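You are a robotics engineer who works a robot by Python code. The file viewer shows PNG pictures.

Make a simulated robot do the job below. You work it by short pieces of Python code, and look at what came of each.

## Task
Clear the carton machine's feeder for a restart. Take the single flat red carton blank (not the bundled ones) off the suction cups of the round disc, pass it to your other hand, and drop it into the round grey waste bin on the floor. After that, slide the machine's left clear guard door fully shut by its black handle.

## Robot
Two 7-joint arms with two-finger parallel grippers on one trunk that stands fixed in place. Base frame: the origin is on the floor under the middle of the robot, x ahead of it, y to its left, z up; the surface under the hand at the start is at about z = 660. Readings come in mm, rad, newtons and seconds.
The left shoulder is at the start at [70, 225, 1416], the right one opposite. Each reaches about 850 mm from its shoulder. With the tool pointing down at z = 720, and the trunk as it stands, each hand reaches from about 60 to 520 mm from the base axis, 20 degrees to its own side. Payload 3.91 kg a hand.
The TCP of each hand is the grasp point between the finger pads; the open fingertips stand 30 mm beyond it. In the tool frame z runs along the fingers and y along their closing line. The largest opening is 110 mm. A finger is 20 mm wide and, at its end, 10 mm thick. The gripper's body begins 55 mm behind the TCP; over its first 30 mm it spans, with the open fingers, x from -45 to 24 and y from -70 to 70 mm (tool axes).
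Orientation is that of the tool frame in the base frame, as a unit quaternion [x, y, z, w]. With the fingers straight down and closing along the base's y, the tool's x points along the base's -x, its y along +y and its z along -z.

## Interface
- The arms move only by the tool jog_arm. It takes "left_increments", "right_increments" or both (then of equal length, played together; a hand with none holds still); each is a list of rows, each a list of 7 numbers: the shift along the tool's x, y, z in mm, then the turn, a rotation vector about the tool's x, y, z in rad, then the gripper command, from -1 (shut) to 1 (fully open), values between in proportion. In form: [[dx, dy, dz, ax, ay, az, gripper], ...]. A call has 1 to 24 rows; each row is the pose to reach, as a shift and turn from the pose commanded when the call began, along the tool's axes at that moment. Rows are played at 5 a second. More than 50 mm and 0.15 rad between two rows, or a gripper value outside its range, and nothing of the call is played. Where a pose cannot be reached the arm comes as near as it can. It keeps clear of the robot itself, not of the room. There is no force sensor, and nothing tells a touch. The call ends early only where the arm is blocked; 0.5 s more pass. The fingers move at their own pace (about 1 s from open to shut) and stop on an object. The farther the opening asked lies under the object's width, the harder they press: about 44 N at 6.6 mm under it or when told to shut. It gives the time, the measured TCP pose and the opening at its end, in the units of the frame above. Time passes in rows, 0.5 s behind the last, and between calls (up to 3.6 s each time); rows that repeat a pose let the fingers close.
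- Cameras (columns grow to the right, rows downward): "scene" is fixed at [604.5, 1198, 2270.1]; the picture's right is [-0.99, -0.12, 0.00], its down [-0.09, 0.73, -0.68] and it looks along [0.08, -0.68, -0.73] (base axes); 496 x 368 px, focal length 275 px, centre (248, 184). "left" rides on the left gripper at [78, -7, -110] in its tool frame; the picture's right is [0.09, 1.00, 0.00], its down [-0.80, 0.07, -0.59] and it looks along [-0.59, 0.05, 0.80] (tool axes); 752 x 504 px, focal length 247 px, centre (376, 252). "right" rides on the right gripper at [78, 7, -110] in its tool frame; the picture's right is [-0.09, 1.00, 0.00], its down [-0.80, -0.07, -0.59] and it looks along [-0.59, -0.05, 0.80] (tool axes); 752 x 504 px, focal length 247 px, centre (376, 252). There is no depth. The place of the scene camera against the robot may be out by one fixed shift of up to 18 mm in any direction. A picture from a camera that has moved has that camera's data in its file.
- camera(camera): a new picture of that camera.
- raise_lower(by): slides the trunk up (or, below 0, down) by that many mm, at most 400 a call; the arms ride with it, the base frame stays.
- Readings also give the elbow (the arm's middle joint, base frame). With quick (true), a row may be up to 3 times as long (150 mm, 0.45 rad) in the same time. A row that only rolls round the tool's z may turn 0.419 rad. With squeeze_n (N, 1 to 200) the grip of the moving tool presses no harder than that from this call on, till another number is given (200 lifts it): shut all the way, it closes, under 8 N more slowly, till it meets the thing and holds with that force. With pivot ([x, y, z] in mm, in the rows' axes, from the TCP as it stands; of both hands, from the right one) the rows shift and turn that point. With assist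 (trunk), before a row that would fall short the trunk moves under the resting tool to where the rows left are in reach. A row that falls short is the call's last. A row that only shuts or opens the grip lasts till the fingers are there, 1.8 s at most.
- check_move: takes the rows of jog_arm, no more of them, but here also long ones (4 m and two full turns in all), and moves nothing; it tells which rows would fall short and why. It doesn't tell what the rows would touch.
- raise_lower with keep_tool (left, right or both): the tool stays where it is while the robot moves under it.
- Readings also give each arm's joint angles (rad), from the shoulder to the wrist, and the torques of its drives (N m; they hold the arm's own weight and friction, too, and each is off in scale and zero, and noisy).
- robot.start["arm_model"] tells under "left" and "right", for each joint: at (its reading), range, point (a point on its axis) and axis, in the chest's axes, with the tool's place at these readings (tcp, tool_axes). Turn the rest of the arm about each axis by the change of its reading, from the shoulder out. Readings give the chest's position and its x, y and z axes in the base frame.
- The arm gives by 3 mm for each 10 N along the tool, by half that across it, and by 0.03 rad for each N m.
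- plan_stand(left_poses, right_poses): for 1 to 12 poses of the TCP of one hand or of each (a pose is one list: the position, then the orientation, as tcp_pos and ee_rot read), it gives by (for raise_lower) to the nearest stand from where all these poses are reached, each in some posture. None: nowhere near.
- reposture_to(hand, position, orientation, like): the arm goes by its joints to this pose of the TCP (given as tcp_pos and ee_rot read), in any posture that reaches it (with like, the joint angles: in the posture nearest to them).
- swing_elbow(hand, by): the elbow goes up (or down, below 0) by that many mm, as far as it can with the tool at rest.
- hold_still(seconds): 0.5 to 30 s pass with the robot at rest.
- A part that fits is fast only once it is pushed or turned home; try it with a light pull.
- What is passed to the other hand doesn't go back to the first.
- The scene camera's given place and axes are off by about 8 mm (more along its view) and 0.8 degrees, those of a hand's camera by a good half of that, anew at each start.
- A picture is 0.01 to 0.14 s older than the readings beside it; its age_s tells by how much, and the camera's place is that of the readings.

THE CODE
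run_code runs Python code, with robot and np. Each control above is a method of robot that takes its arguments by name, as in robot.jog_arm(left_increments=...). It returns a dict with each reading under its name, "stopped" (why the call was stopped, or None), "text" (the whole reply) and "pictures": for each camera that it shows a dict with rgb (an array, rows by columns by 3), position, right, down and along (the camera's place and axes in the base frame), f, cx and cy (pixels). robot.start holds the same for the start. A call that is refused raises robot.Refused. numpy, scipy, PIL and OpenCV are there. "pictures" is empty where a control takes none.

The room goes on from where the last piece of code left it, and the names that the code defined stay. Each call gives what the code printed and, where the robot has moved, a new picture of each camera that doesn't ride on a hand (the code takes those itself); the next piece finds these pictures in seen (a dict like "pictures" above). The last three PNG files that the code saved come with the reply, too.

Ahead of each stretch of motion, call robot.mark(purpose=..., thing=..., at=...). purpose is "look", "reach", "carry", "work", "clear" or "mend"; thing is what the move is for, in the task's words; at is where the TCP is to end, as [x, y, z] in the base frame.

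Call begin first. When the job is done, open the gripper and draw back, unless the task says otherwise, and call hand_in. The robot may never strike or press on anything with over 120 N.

Request:
begin()

```text
The code runs in /workdir/runs/start0.
clock: 0.0
left_tcp_pos: [539.9, 223.9, 1411.6]
left_ee_rot: [0.0, 1.0, 0.0, 0.001]
left_finger_gap: 110.0
left_joint angles: [2.543, 0.321, -2.454, 1.311, -1.461, 0.97, 2.185]
left_joint torques: [15.58, -0.76, 3.32, -7.5, -0.1, -0.03, -0.28]
left_elbow: [244.1, 308.8, 1648.5]
right_tcp_pos: [328.1, -510.7, 1411.6]
right_ee_rot: [0.0, 1.0, 0.001, 0.0]
right_finger_gap: 110.1
right_joint angles: [2.669, -0.093, 1.787, 1.78, 1.162, 1.038, 2.92]
right_joint torques: [10.35, -6.74, -2.77, -5.77, 0.11, 0.21, -0.35]
right_elbow: [211.7, -217.2, 1681.6]
trunk travel left (down, up): [-911.0, 29.0]
chest position: [4.4, -1.0, 1416.1]
chest axes: [[1.0, 0.0, -0.0037], [0.0, 1.0, 0.0006], [0.0037, -0.0006, 1.0]]
at 0 s; pictures: scene
```

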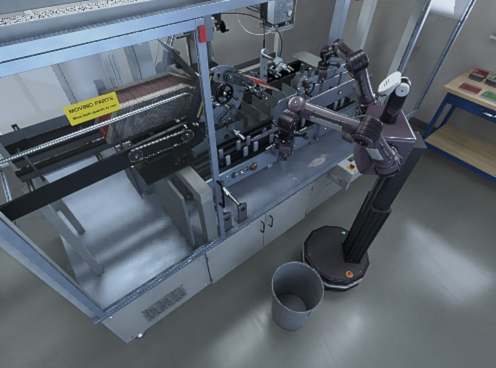

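```python
from PIL import Image
import json
print(robot.start.keys())
print(json.dumps(robot.start["arm_model"],default=lambda o:np.array(o).tolist()))
def save(p,name,scale=1,crop=None):
    im=Image.fromarray(p['rgb'])
    if crop: im=im.crop(crop)
    if scale!=1: im=im.resize((int(im.width*scale),int(im.height*scale)),Image.LANCZOS)
    im.save(name)
P={}
for c in ['scene','left','right']:
    r=robot.camera(camera=c)
    P[c]=r['pictures'][c]
    print(c,{k:v for k,v in P[c].items() if k!='rgb'})
save(P['scene'],'s.png',3)
save(P['left'],'l.png',2)
save(P['right'],'r.png',2)
```

```text
dict_keys(['stopped', 'text', 'clock', 'left_tcp_pos', 'left_ee_rot', 'left_finger_gap', 'left_joint angles', 'left_joint torques', 'left_elbow', 'right_tcp_pos', 'right_ee_rot', 'right_finger_gap', 'right_joint angles', 'right_joint torques', 'right_elbow', 'trunk travel left (down, up)', 'chest position', 'chest axes', 'pictures', 'arm_model'])
{"left": {"at": [2.54347, 0.32149, -2.45341, 1.31022, -1.46171, 0.97093, 2.18585], "range": [[-1.15192, 2.96706], [-0.40143, 2.56563], [-2.56563, 2.56563], [0.03491, 2.51327], [-1.46608, 1.46608], [-2.00713, 2.00713], [-3.00197, 3.00197]], "point": [[64.7, 155.9, 0.3], [64.7, 225.9, 0.3], [112.6, 254.4, 71.0], [239.2, 308.8, 230.7], [491.8, 175.2, 231.8], [527.9, 225.7, 189.7], [528.3, 225.7, 134.7]], "axis": [[0.0, -1.0, 0.0006], [-0.8285, 0.0004, 0.56], [-0.5313, -0.3164, -0.7858], [0.3896, 0.7324, -0.5583], [-0.3196, -0.4611, -0.8278], [-0.8162, 0.5777, -0.0067], [-0.008, 0.0003, 1.0]], "slides": [false, false, false, false, false, false, false], "tcp": [529.4, 225.7, -0.3], "tool_axes": [[-1.0, 0.0009, -0.008], [0.0009, 1.0, -0.0003], [0.008, -0.0003, -1.0]]}, "right": {"at": [2.66791, -0.09285, 1.78757, 1.78076, 1.16256, 1.03899, 2.92028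], "range": [[-1.15192, 2.96706], [-0.40143, 2.56563], [-2.56563, 2.56563], [0.03491, 2.51327], [-1.46608, 1.46608], [-2.00713, 2.00713], [-3.00197, 3.00197]], "point": [[64.7, -154.1, 0.5], [64.7, -224.1, 0.6], [105.3, -215.7, 80.5], [204.7, -215.6, 266.6], [252.6, -494.4, 226.7], [315.9, -508.6, 189.0], [316.2, -508.5, 134.0]], "axis": [[0.0, -1.0, 0.0006], [0.8916, -0.0003, -0.4529], [0.4509, 0.0933, 0.8877], [0.8617, 0.2138, -0.4602], [0.4895, -0.1114, 0.8648], [0.2194, 0.9756, 0.0014], [0.006, 0.0001, -1.0]], "slides": [false, false, false, false, false, false, false], "tcp": [317.0, -508.5, -1.0], "tool_axes": [[-1.0, -0.0001, -0.006], [-0.0001, 1.0, 0.0001], [0.006, 0.0001, -1.0]]}}
scene {'position': array([ 604.5, 1198. , 2270.1]), 'right': array([-0.9926, -0.1213,  0.    ]), 'down': array([-0.0889,  0.7271, -0.6808]), 'along': array([ 0.0826, -0.6758, -0.7325]), 'f': 275.2, 'cx': 248.0, 'cy': 184.0, 'age_s': 0.067}
left {'position': array([ 460.5,  217.9, 1521.7]), 'right': array([-8.710e-02,  9.962e-01,  9.000e-04]), 'down': array([0.8008, 0.0694, 0.5948]), 'along': array([ 0.5925,  0.0525, -0.8038]), 'f': 246.8, 'cx': 376.0, 'cy': 252.0, 'age_s': 0.082}
right {'position': array([ 250.8, -504.8, 1520.3]), 'right': array([0.0869, 0.9962, 0.0014]), 'down': array([ 0.8013, -0.0707,  0.5941]), 'along': array([ 0.592 , -0.0505, -0.8044]), 'f': 246.8, 'cx': 376.0, 'cy': 252.0, 'age_s': 0.074}
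at 0 s; pictures: s.png, l.png, r.png
```

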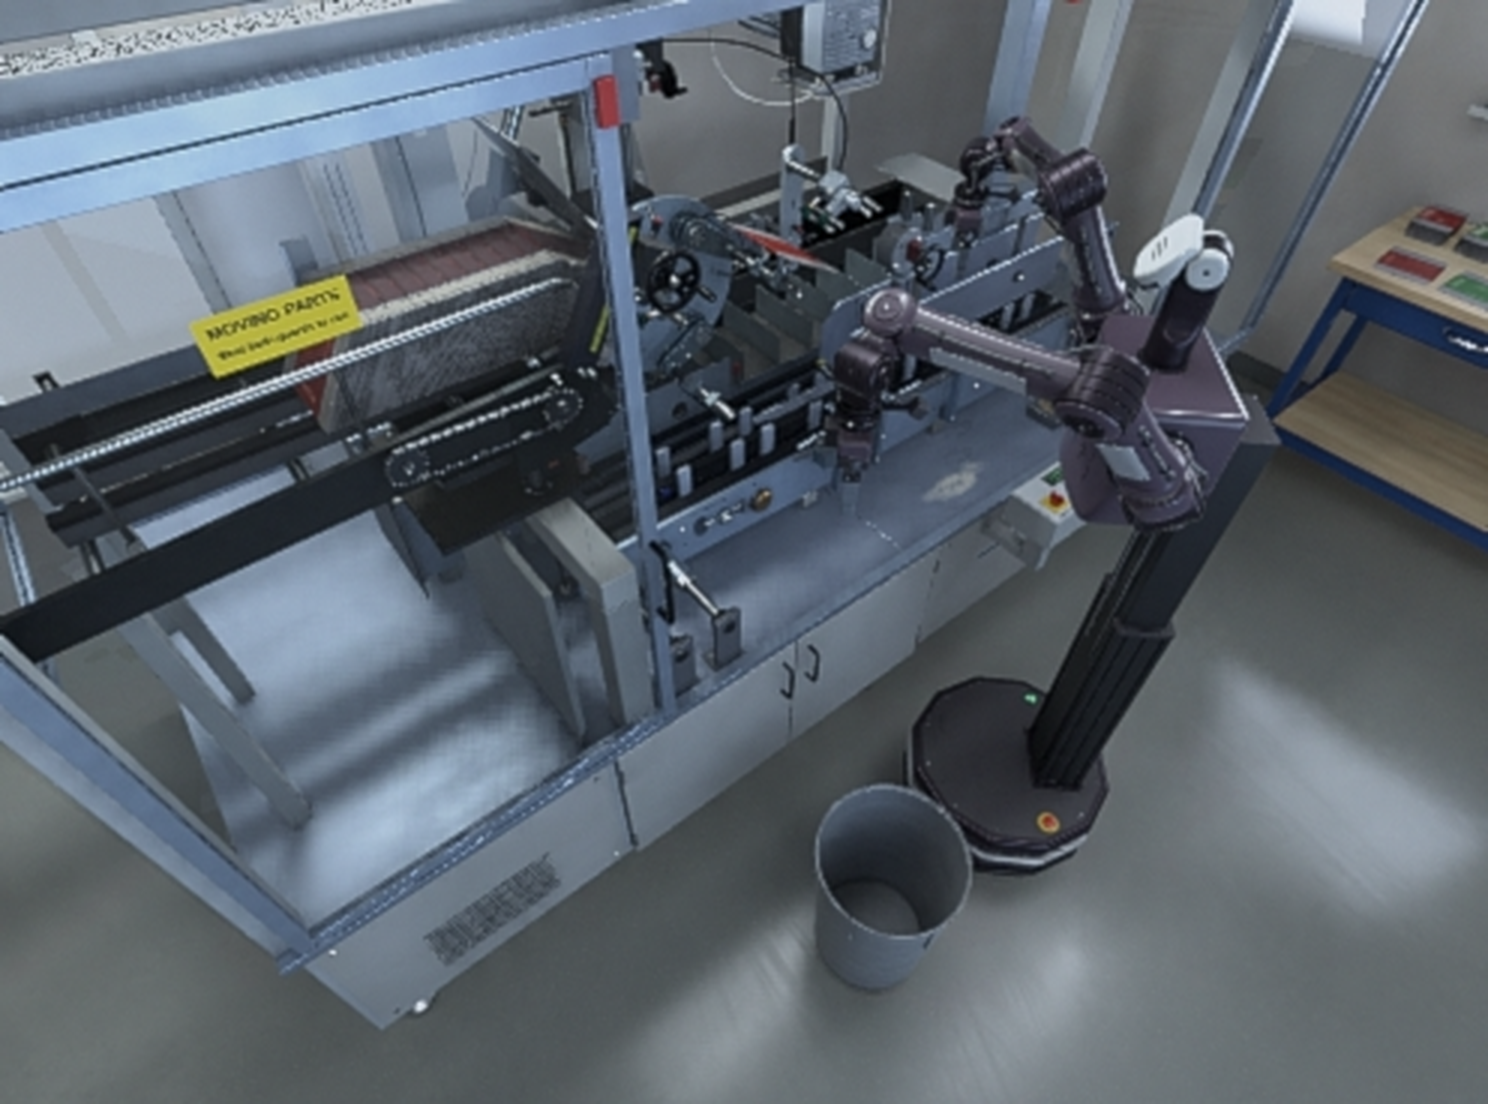

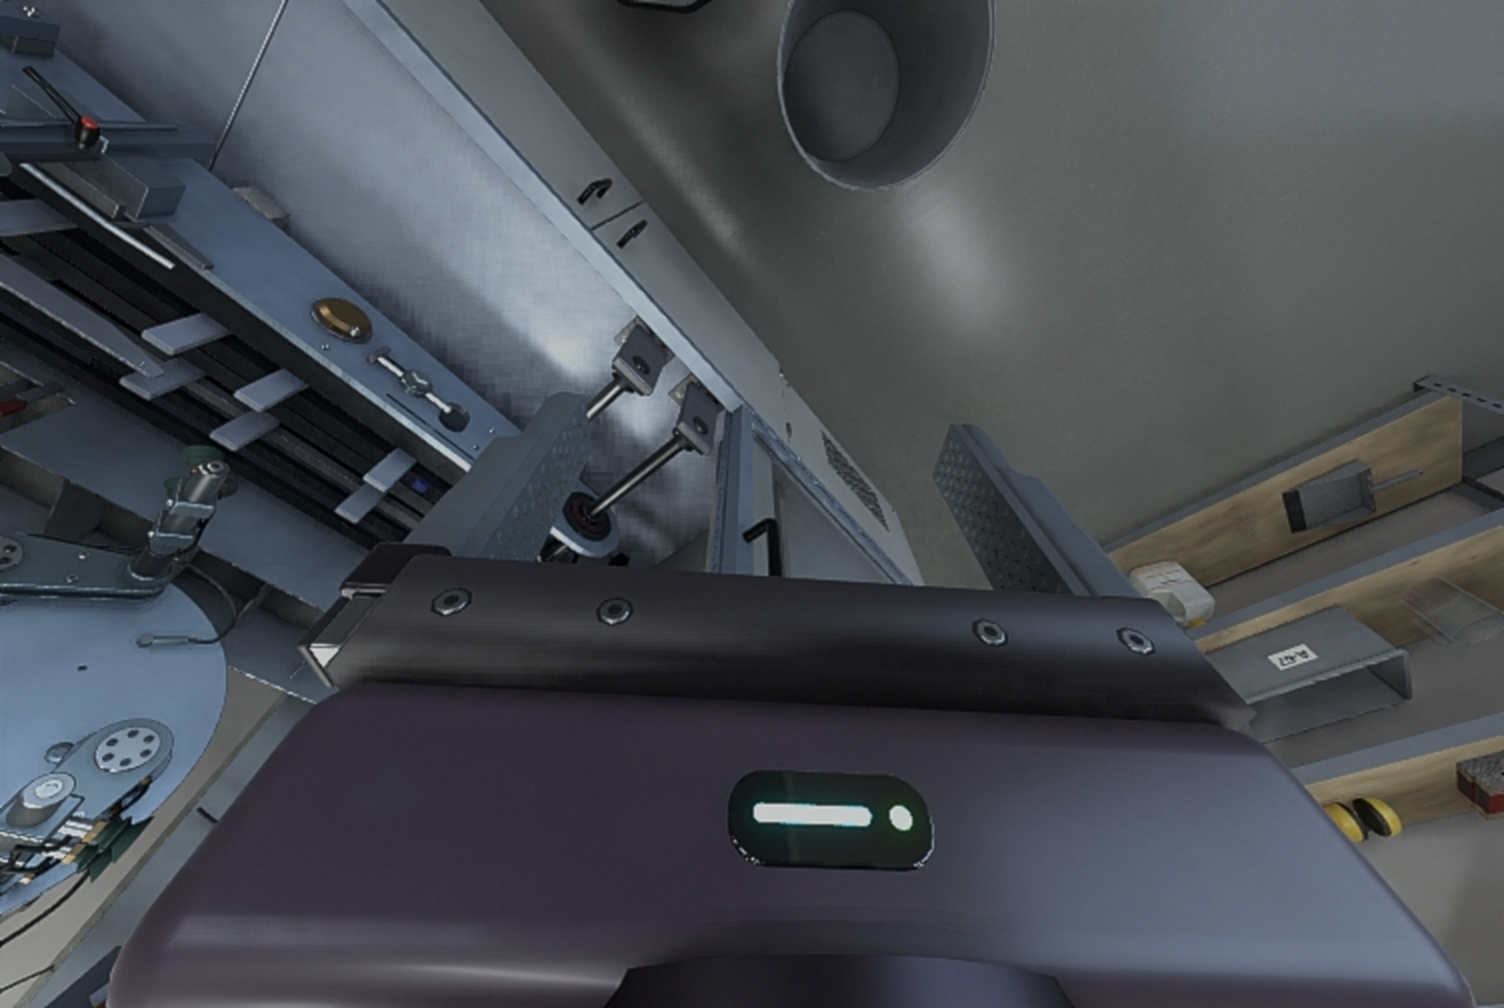

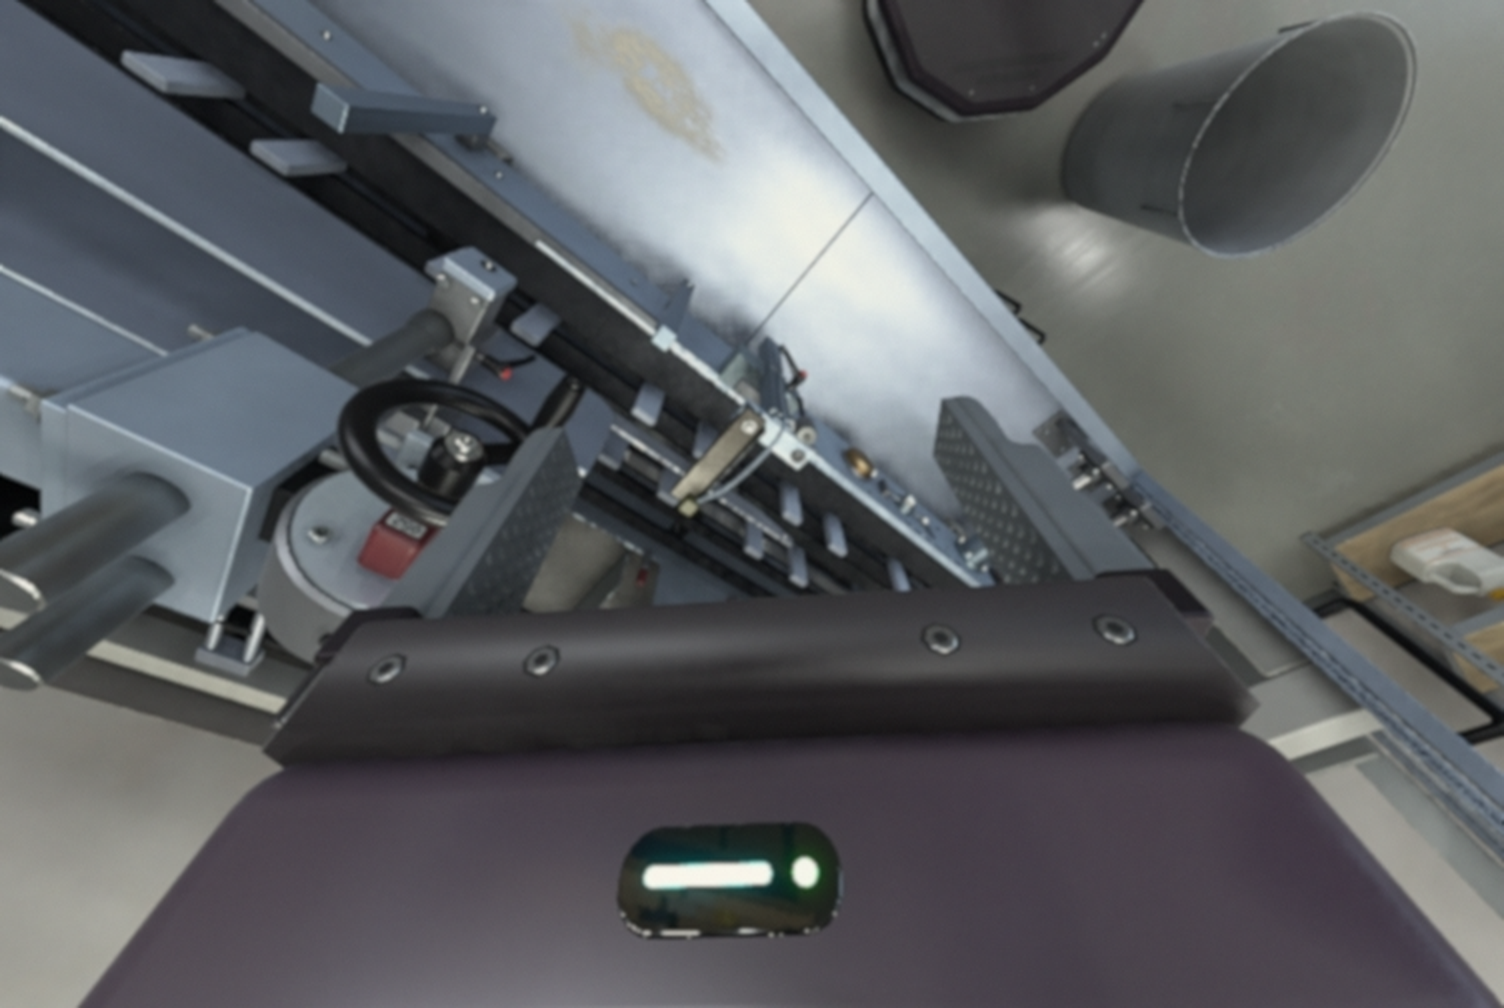

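```python
from scipy.spatial.transform import Rotation as R
from PIL import ImageDraw
np.set_printoptions(precision=3,suppress=True,linewidth=150)
def ray(p,u,v):
    d=p['along']+p['right']*(u-p['cx'])/p['f']+p['down']*(v-p['cy'])/p['f']
    return np.array(p['position'],float),d/np.linalg.norm(d)
def proj(p,X):
    d=np.array(X,float)-p['position']
    z=d@p['along']
    return np.array([p['cx']+p['f']*(d@p['right'])/z,p['cy']+p['f']*(d@p['down'])/z])
def tri(*obs):
    A=np.zeros((3,3));b=np.zeros(3);rs=[]
    for p,u,v in obs:
        o,d=ray(p,u,v);M=np.eye(3)-np.outer(d,d);A+=M;b+=M@o;rs.append((o,M))
    X=np.linalg.solve(A,b)
    return X,[round(float(np.linalg.norm(M@(X-o))),1) for o,M in rs]
def onz(p,u,v,z):
    o,d=ray(p,u,v);return o+d*(z-o[2])/d[2]
def zoom(p,name,box,scale,step=10,pts=None,gamma=1.0):
    a=p['rgb']
    if gamma!=1: a=(255*(a/255.)**gamma).astype(np.uint8)
    im=Image.fromarray(a).crop(box)
    im=im.resize((int(im.width*scale),int(im.height*scale)),Image.BICUBIC)
    d=ImageDraw.Draw(im)
    for u in range((box[0]//step+1)*step,box[2],step):
        x=(u-box[0])*scale; d.line([x,0,x,8],fill=(255,255,0)); d.text((x+2,8),str(u),fill=(255,255,0))
    for v in range((box[1]//step+1)*step,box[3],step):
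        y=(v-box[1])*scale; d.line([0,y,8,y],fill=(255,255,0)); d.text((10,y-4),str(v),fill=(255,255,0))
    if pts is not None:
        for X in pts:
            u,v=proj(p,X) if len(X)==3 else X
            x=(u-box[0])*scale;y=(v-box[1])*scale
            d.ellipse([x-3,y-3,x+3,y+3],outline=(0,255,0))
    im.save(name)
S0=P['scene'];L0=P['left'];R0=P['right']
zoom(S0,'s1.png',(190,40,330,140),10)
zoom(S0,'s2.png',(180,150,300,260),10)
zoom(S0,'s3.png',(300,0,496,130),7)
```

```text
at 0 s; pictures: s1.png, s2.png, s3.png
```

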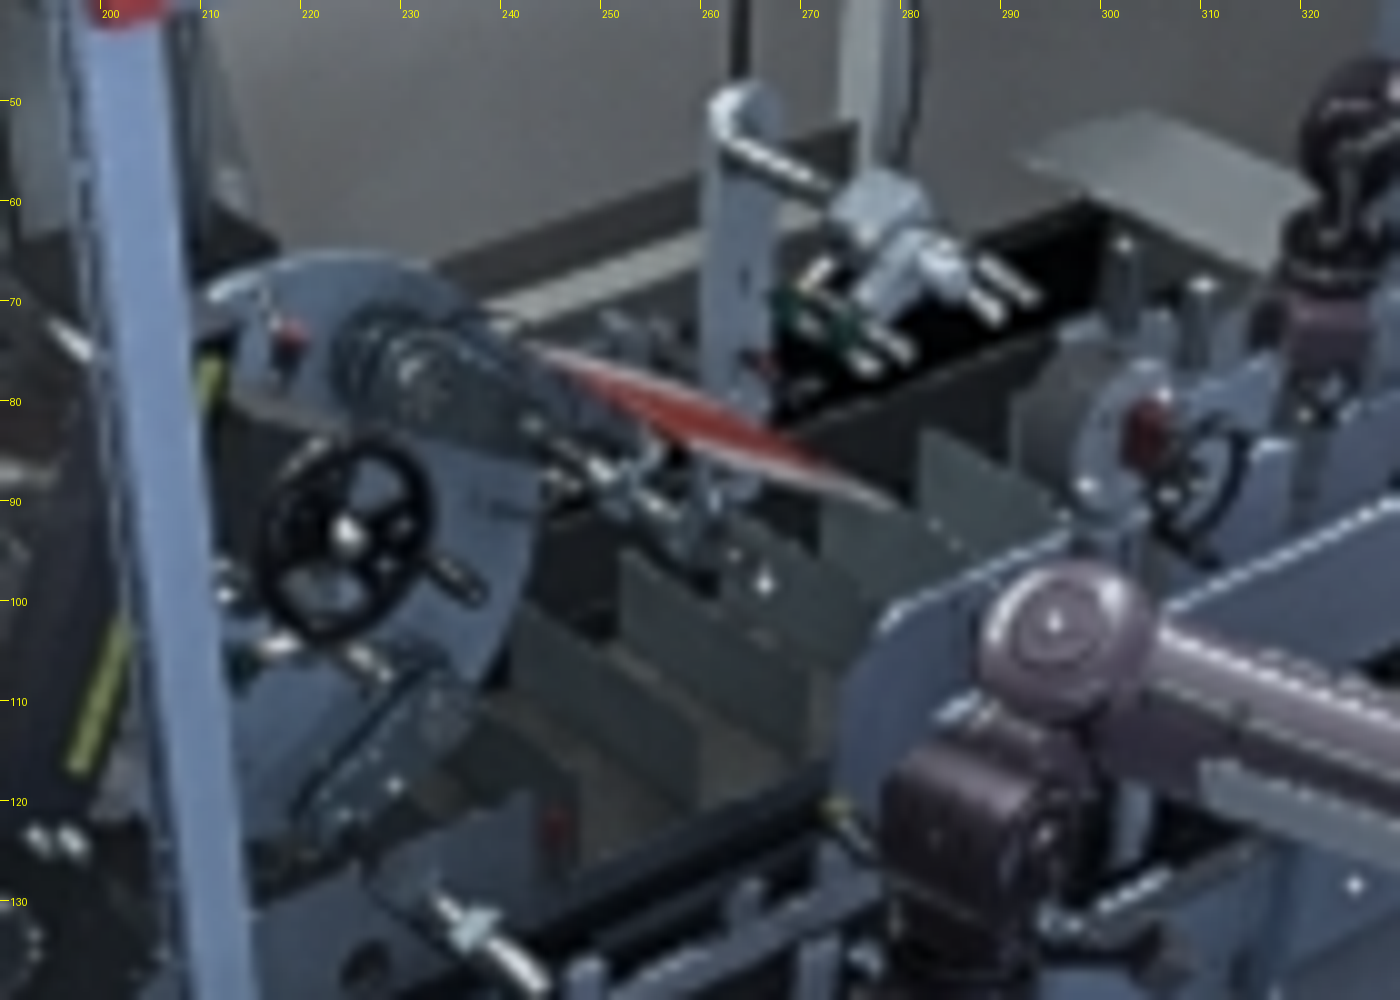

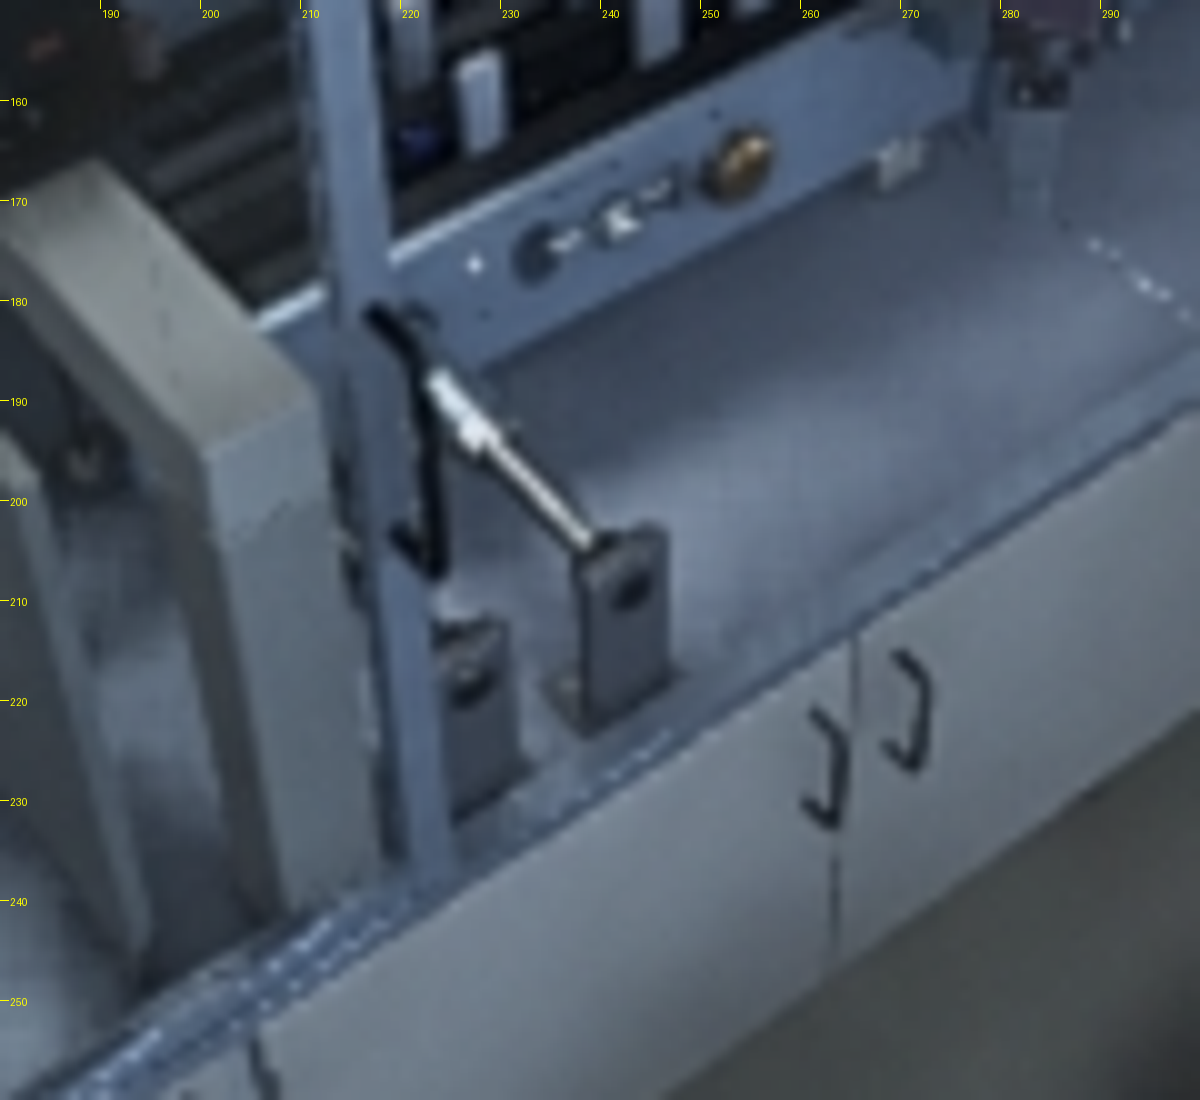

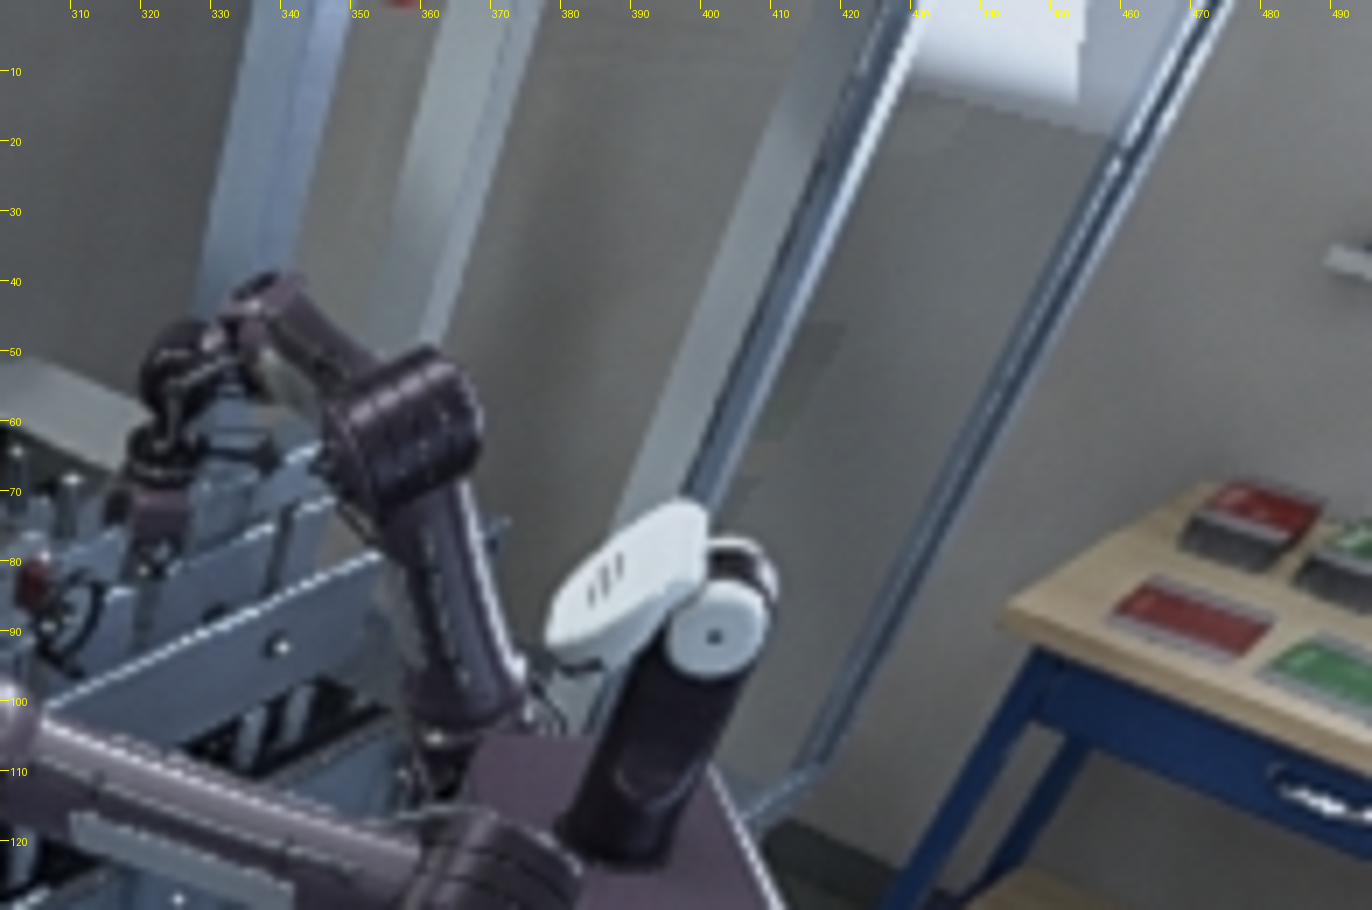

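```python
zoom(L0,'l1.png',(240,60,480,300),5.5,20,gamma=0.8)
zoom(L0,'l2.png',(0,160,240,504),4,20,gamma=0.8)
zoom(R0,'r1.png',(400,100,752,400),4,20,gamma=0.8)
```

```text
at 0 s; pictures: l1.png, l2.png, r1.png
```

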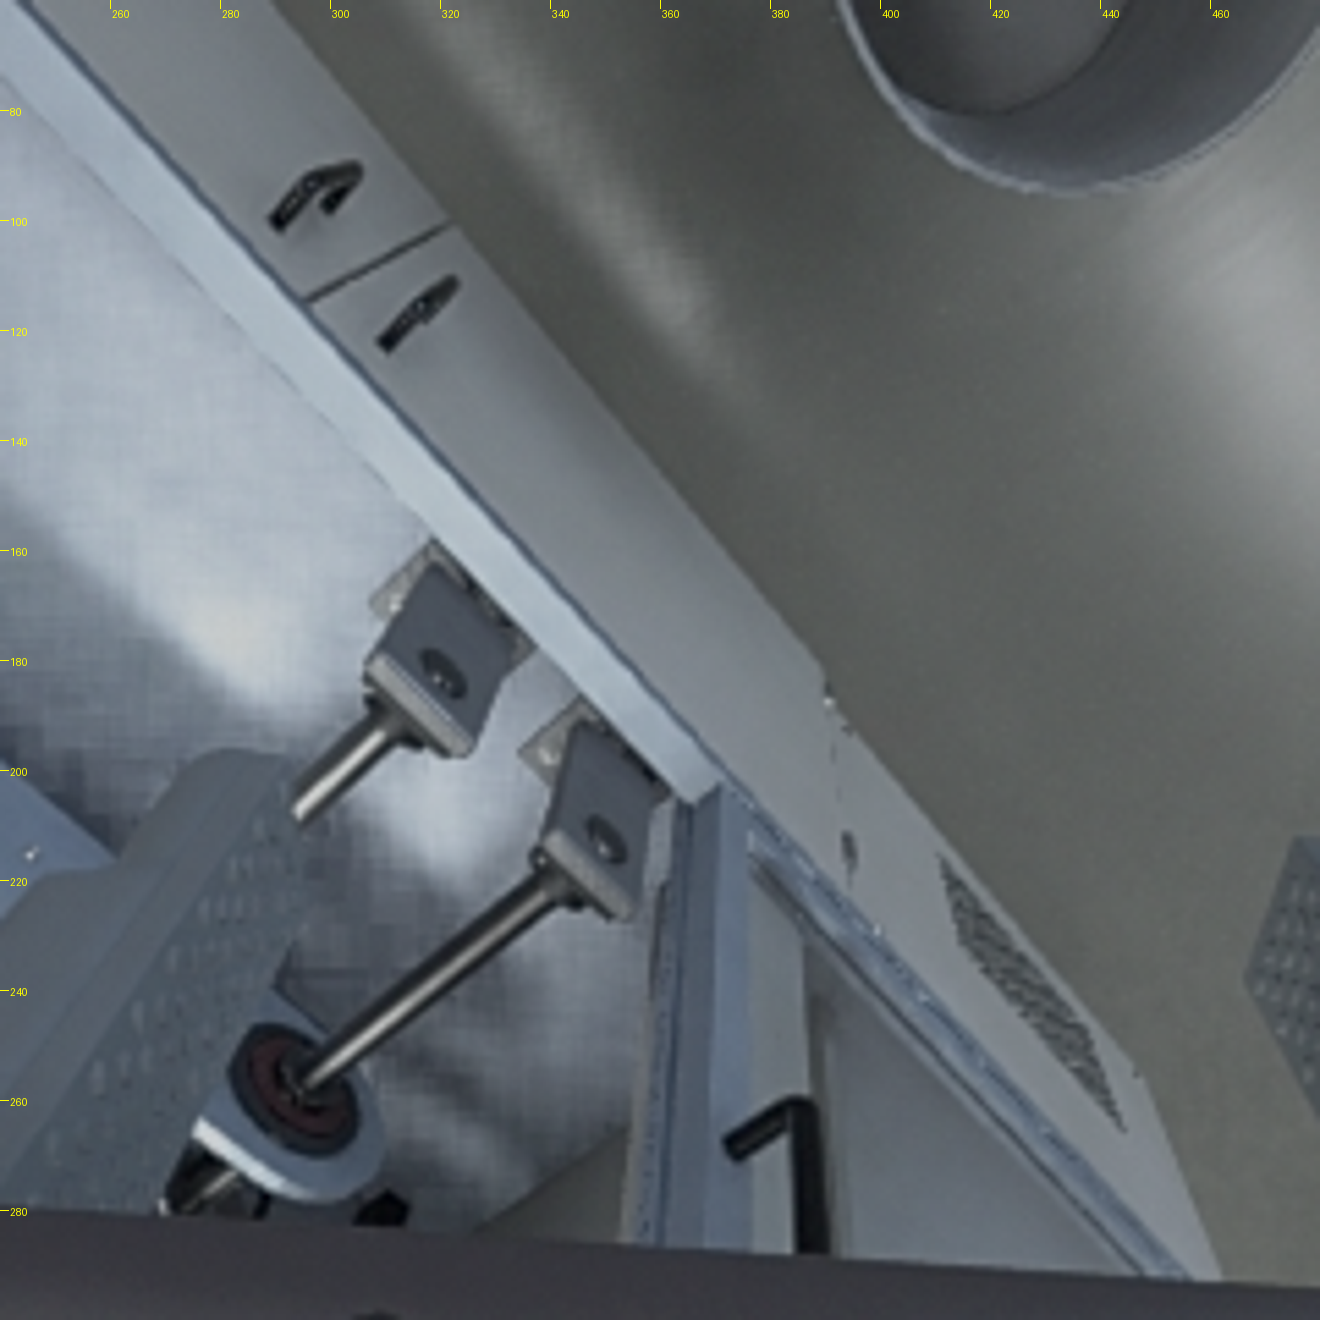

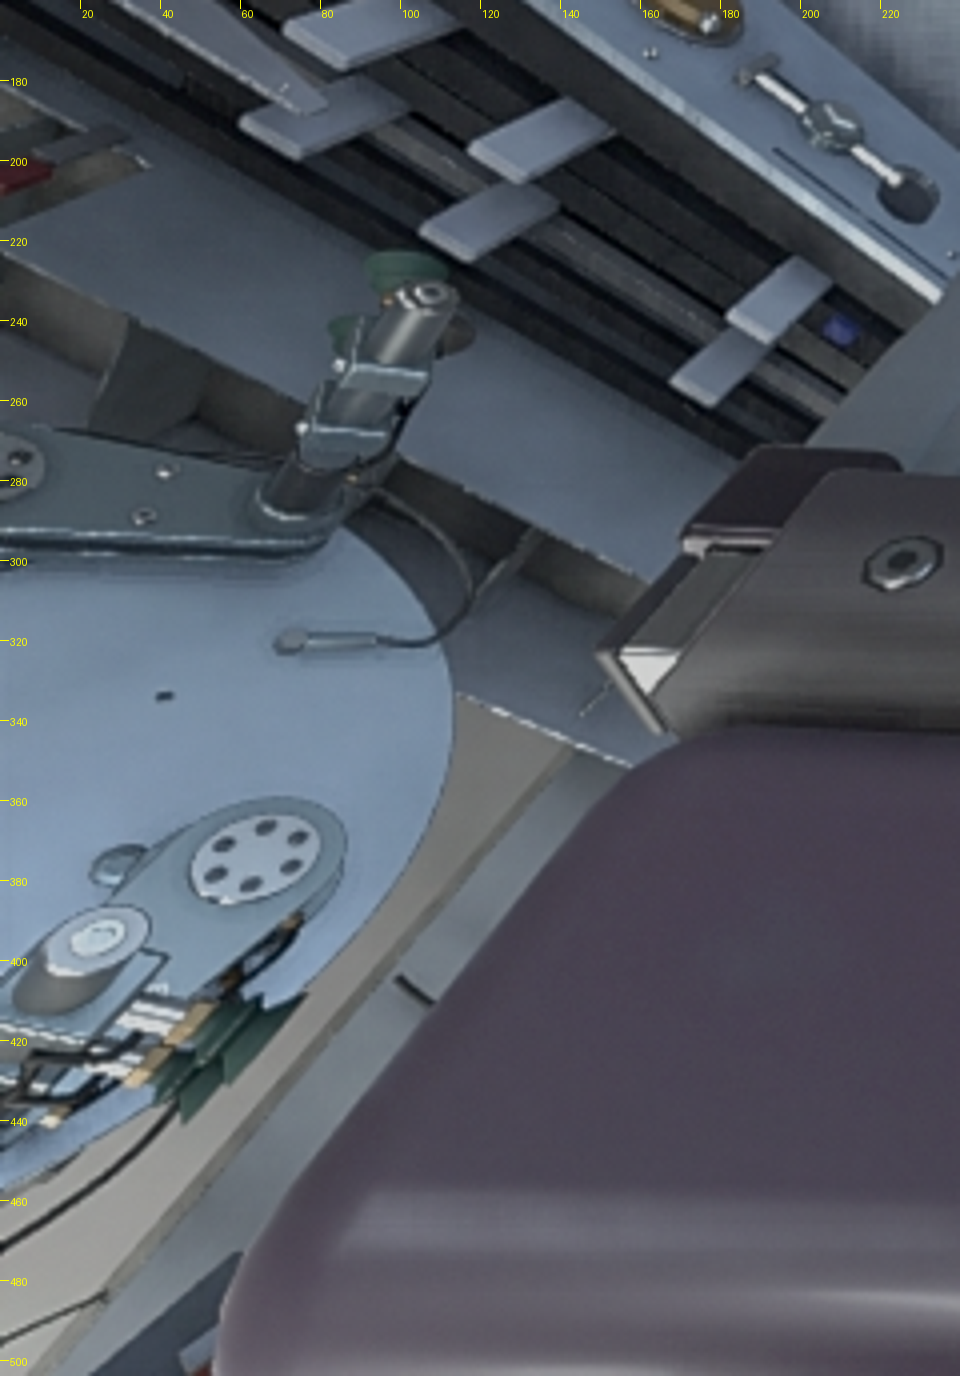

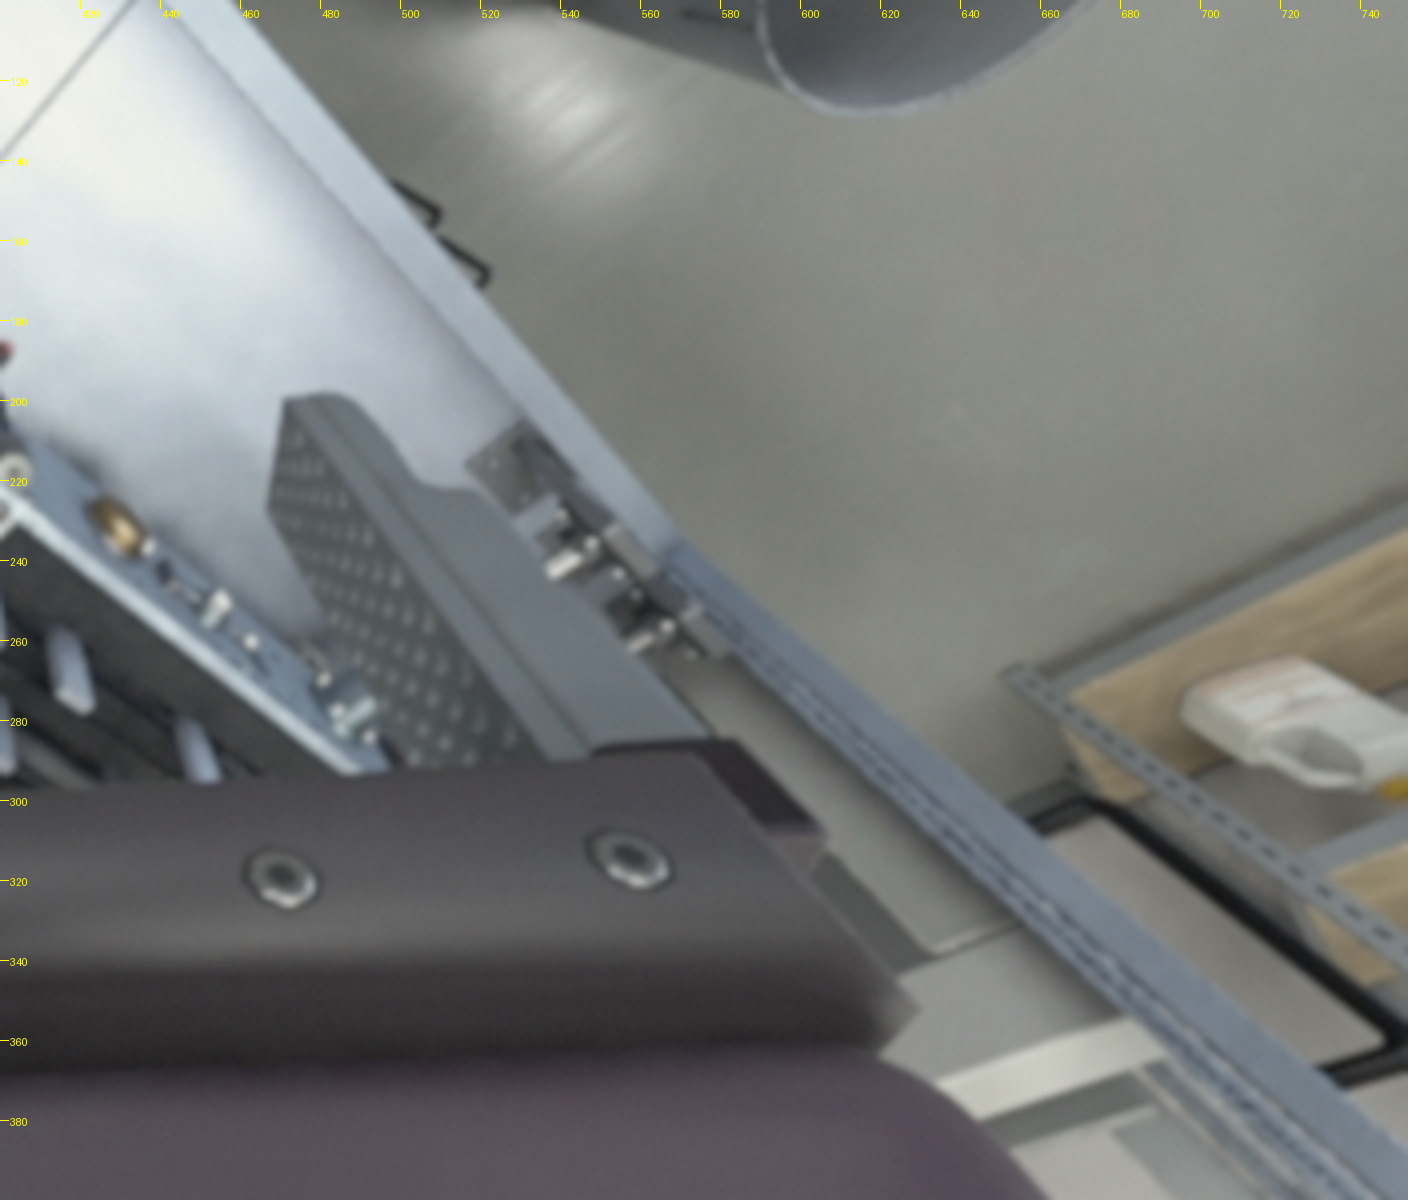

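```python
print('handle low',tri((S0,223.7,207.0),(L0,385.5,261.5),(R0,672,300.8)))
print('handle low LR',tri((L0,385.5,261.5),(R0,672,300.8)))
print('handle up',tri((S0,221.5,185),(R0,748.5,360)))
print('handle foot',tri((S0,219.3,203),(L0,373,268)))
print('brass',tri((S0,253.8,166.2),(L0,171,160),(R0,429.5,231)))
print('brassLR',tri((L0,171,160),(R0,429.5,231)))
print('door gap top',tri((S0,265.5,213.5),(L0,295.7,114.3)))
print('door gap bottom',tri((S0,263.5,247),(L0,321.5,100.7)))
print('post bottom',tri((S0,225.5,237),(L0,376,206)))
print('cup arm end',tri((S0,243.5,138),(L0,107,233)))
# machine edge
for z in (660,680,700):
    a=onz(L0,246,62,z);b=onz(L0,370,198,z);print(z,a,b,np.degrees(np.arctan2(*(b-a)[1::-1])))
    a=onz(R0,462,104,z);b=onz(R0,565,227,z);print(z,a,b,np.degrees(np.arctan2(*(b-a)[1::-1])))
    a=onz(S0,299,190.5,z);b=onz(S0,190,261,z);print(z,a,b,np.degrees(np.arctan2(*(b-a)[1::-1])))
zoom(S0,'s1.png',(250,240,350,340),10)
zoom(S0,'s2.png',(0,0,250,200),6,20)
zoom(R0,'r1.png',(0,0,400,380),3.5,20,gamma=0.8)
```

```text
handle low (array([ 844.907,  272.585, 1049.082]), [12.7, 7.6, 5.3])
handle low LR (array([ 838.815,  274.511, 1047.257]), [1.3, 1.3])
handle up (array([ 846.97 ,  269.968, 1228.909]), [10.7, 10.7])
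handle foot (array([ 879.523,  241.011, 1039.999]), [11.2, 11.2])
brass (array([ 733.244, -361.043,  779.795]), [18.3, 7.6, 11.9])
brassLR (array([ 721.805, -357.183,  782.841]), [2.4, 2.4])
door gap top (array([611.451, -31.45 , 626.471]), [14.2, 14.2])
door gap bottom (array([611.004, -30.845, 150.427]), [9.0, 9.0])
post bottom (array([863.399, 250.322, 705.938]), [7.5, 7.5])
cup arm end (array([ 833.473, -403.341, 1018.742]), [4.5, 4.5])
660 [ 475.438 -140.977  660.   ] [847.451 229.983 660.   ] 44.918766990666505
660 [ 355.919 -253.399  660.   ] [826.034 212.081 660.   ] 44.71612151257492
660 [ 381.996 -266.972  660.   ] [1070.132  418.589  660.   ] 44.892590653624175
680 [ 475.091 -132.648  680.   ] [838.47  229.703 680.   ] 44.91876699066651
680 [ 353.475 -259.244  680.   ] [812.661 195.415 680.   ] 44.71612151257492
680 [ 384.76  -248.774  680.   ] [1064.348  428.27   680.   ] 44.89259065362418
700 [ 474.744 -124.318  700.   ] [829.489 229.422 700.   ] 44.91876699066652
700 [ 351.031 -265.088  700.   ] [799.288 178.749 700.   ] 44.716121512574915
700 [ 387.524 -230.577  700.   ] [1058.564  437.952  700.   ] 44.89259065362418
at 0 s; pictures: s1.png, s2.png, r1.png
```

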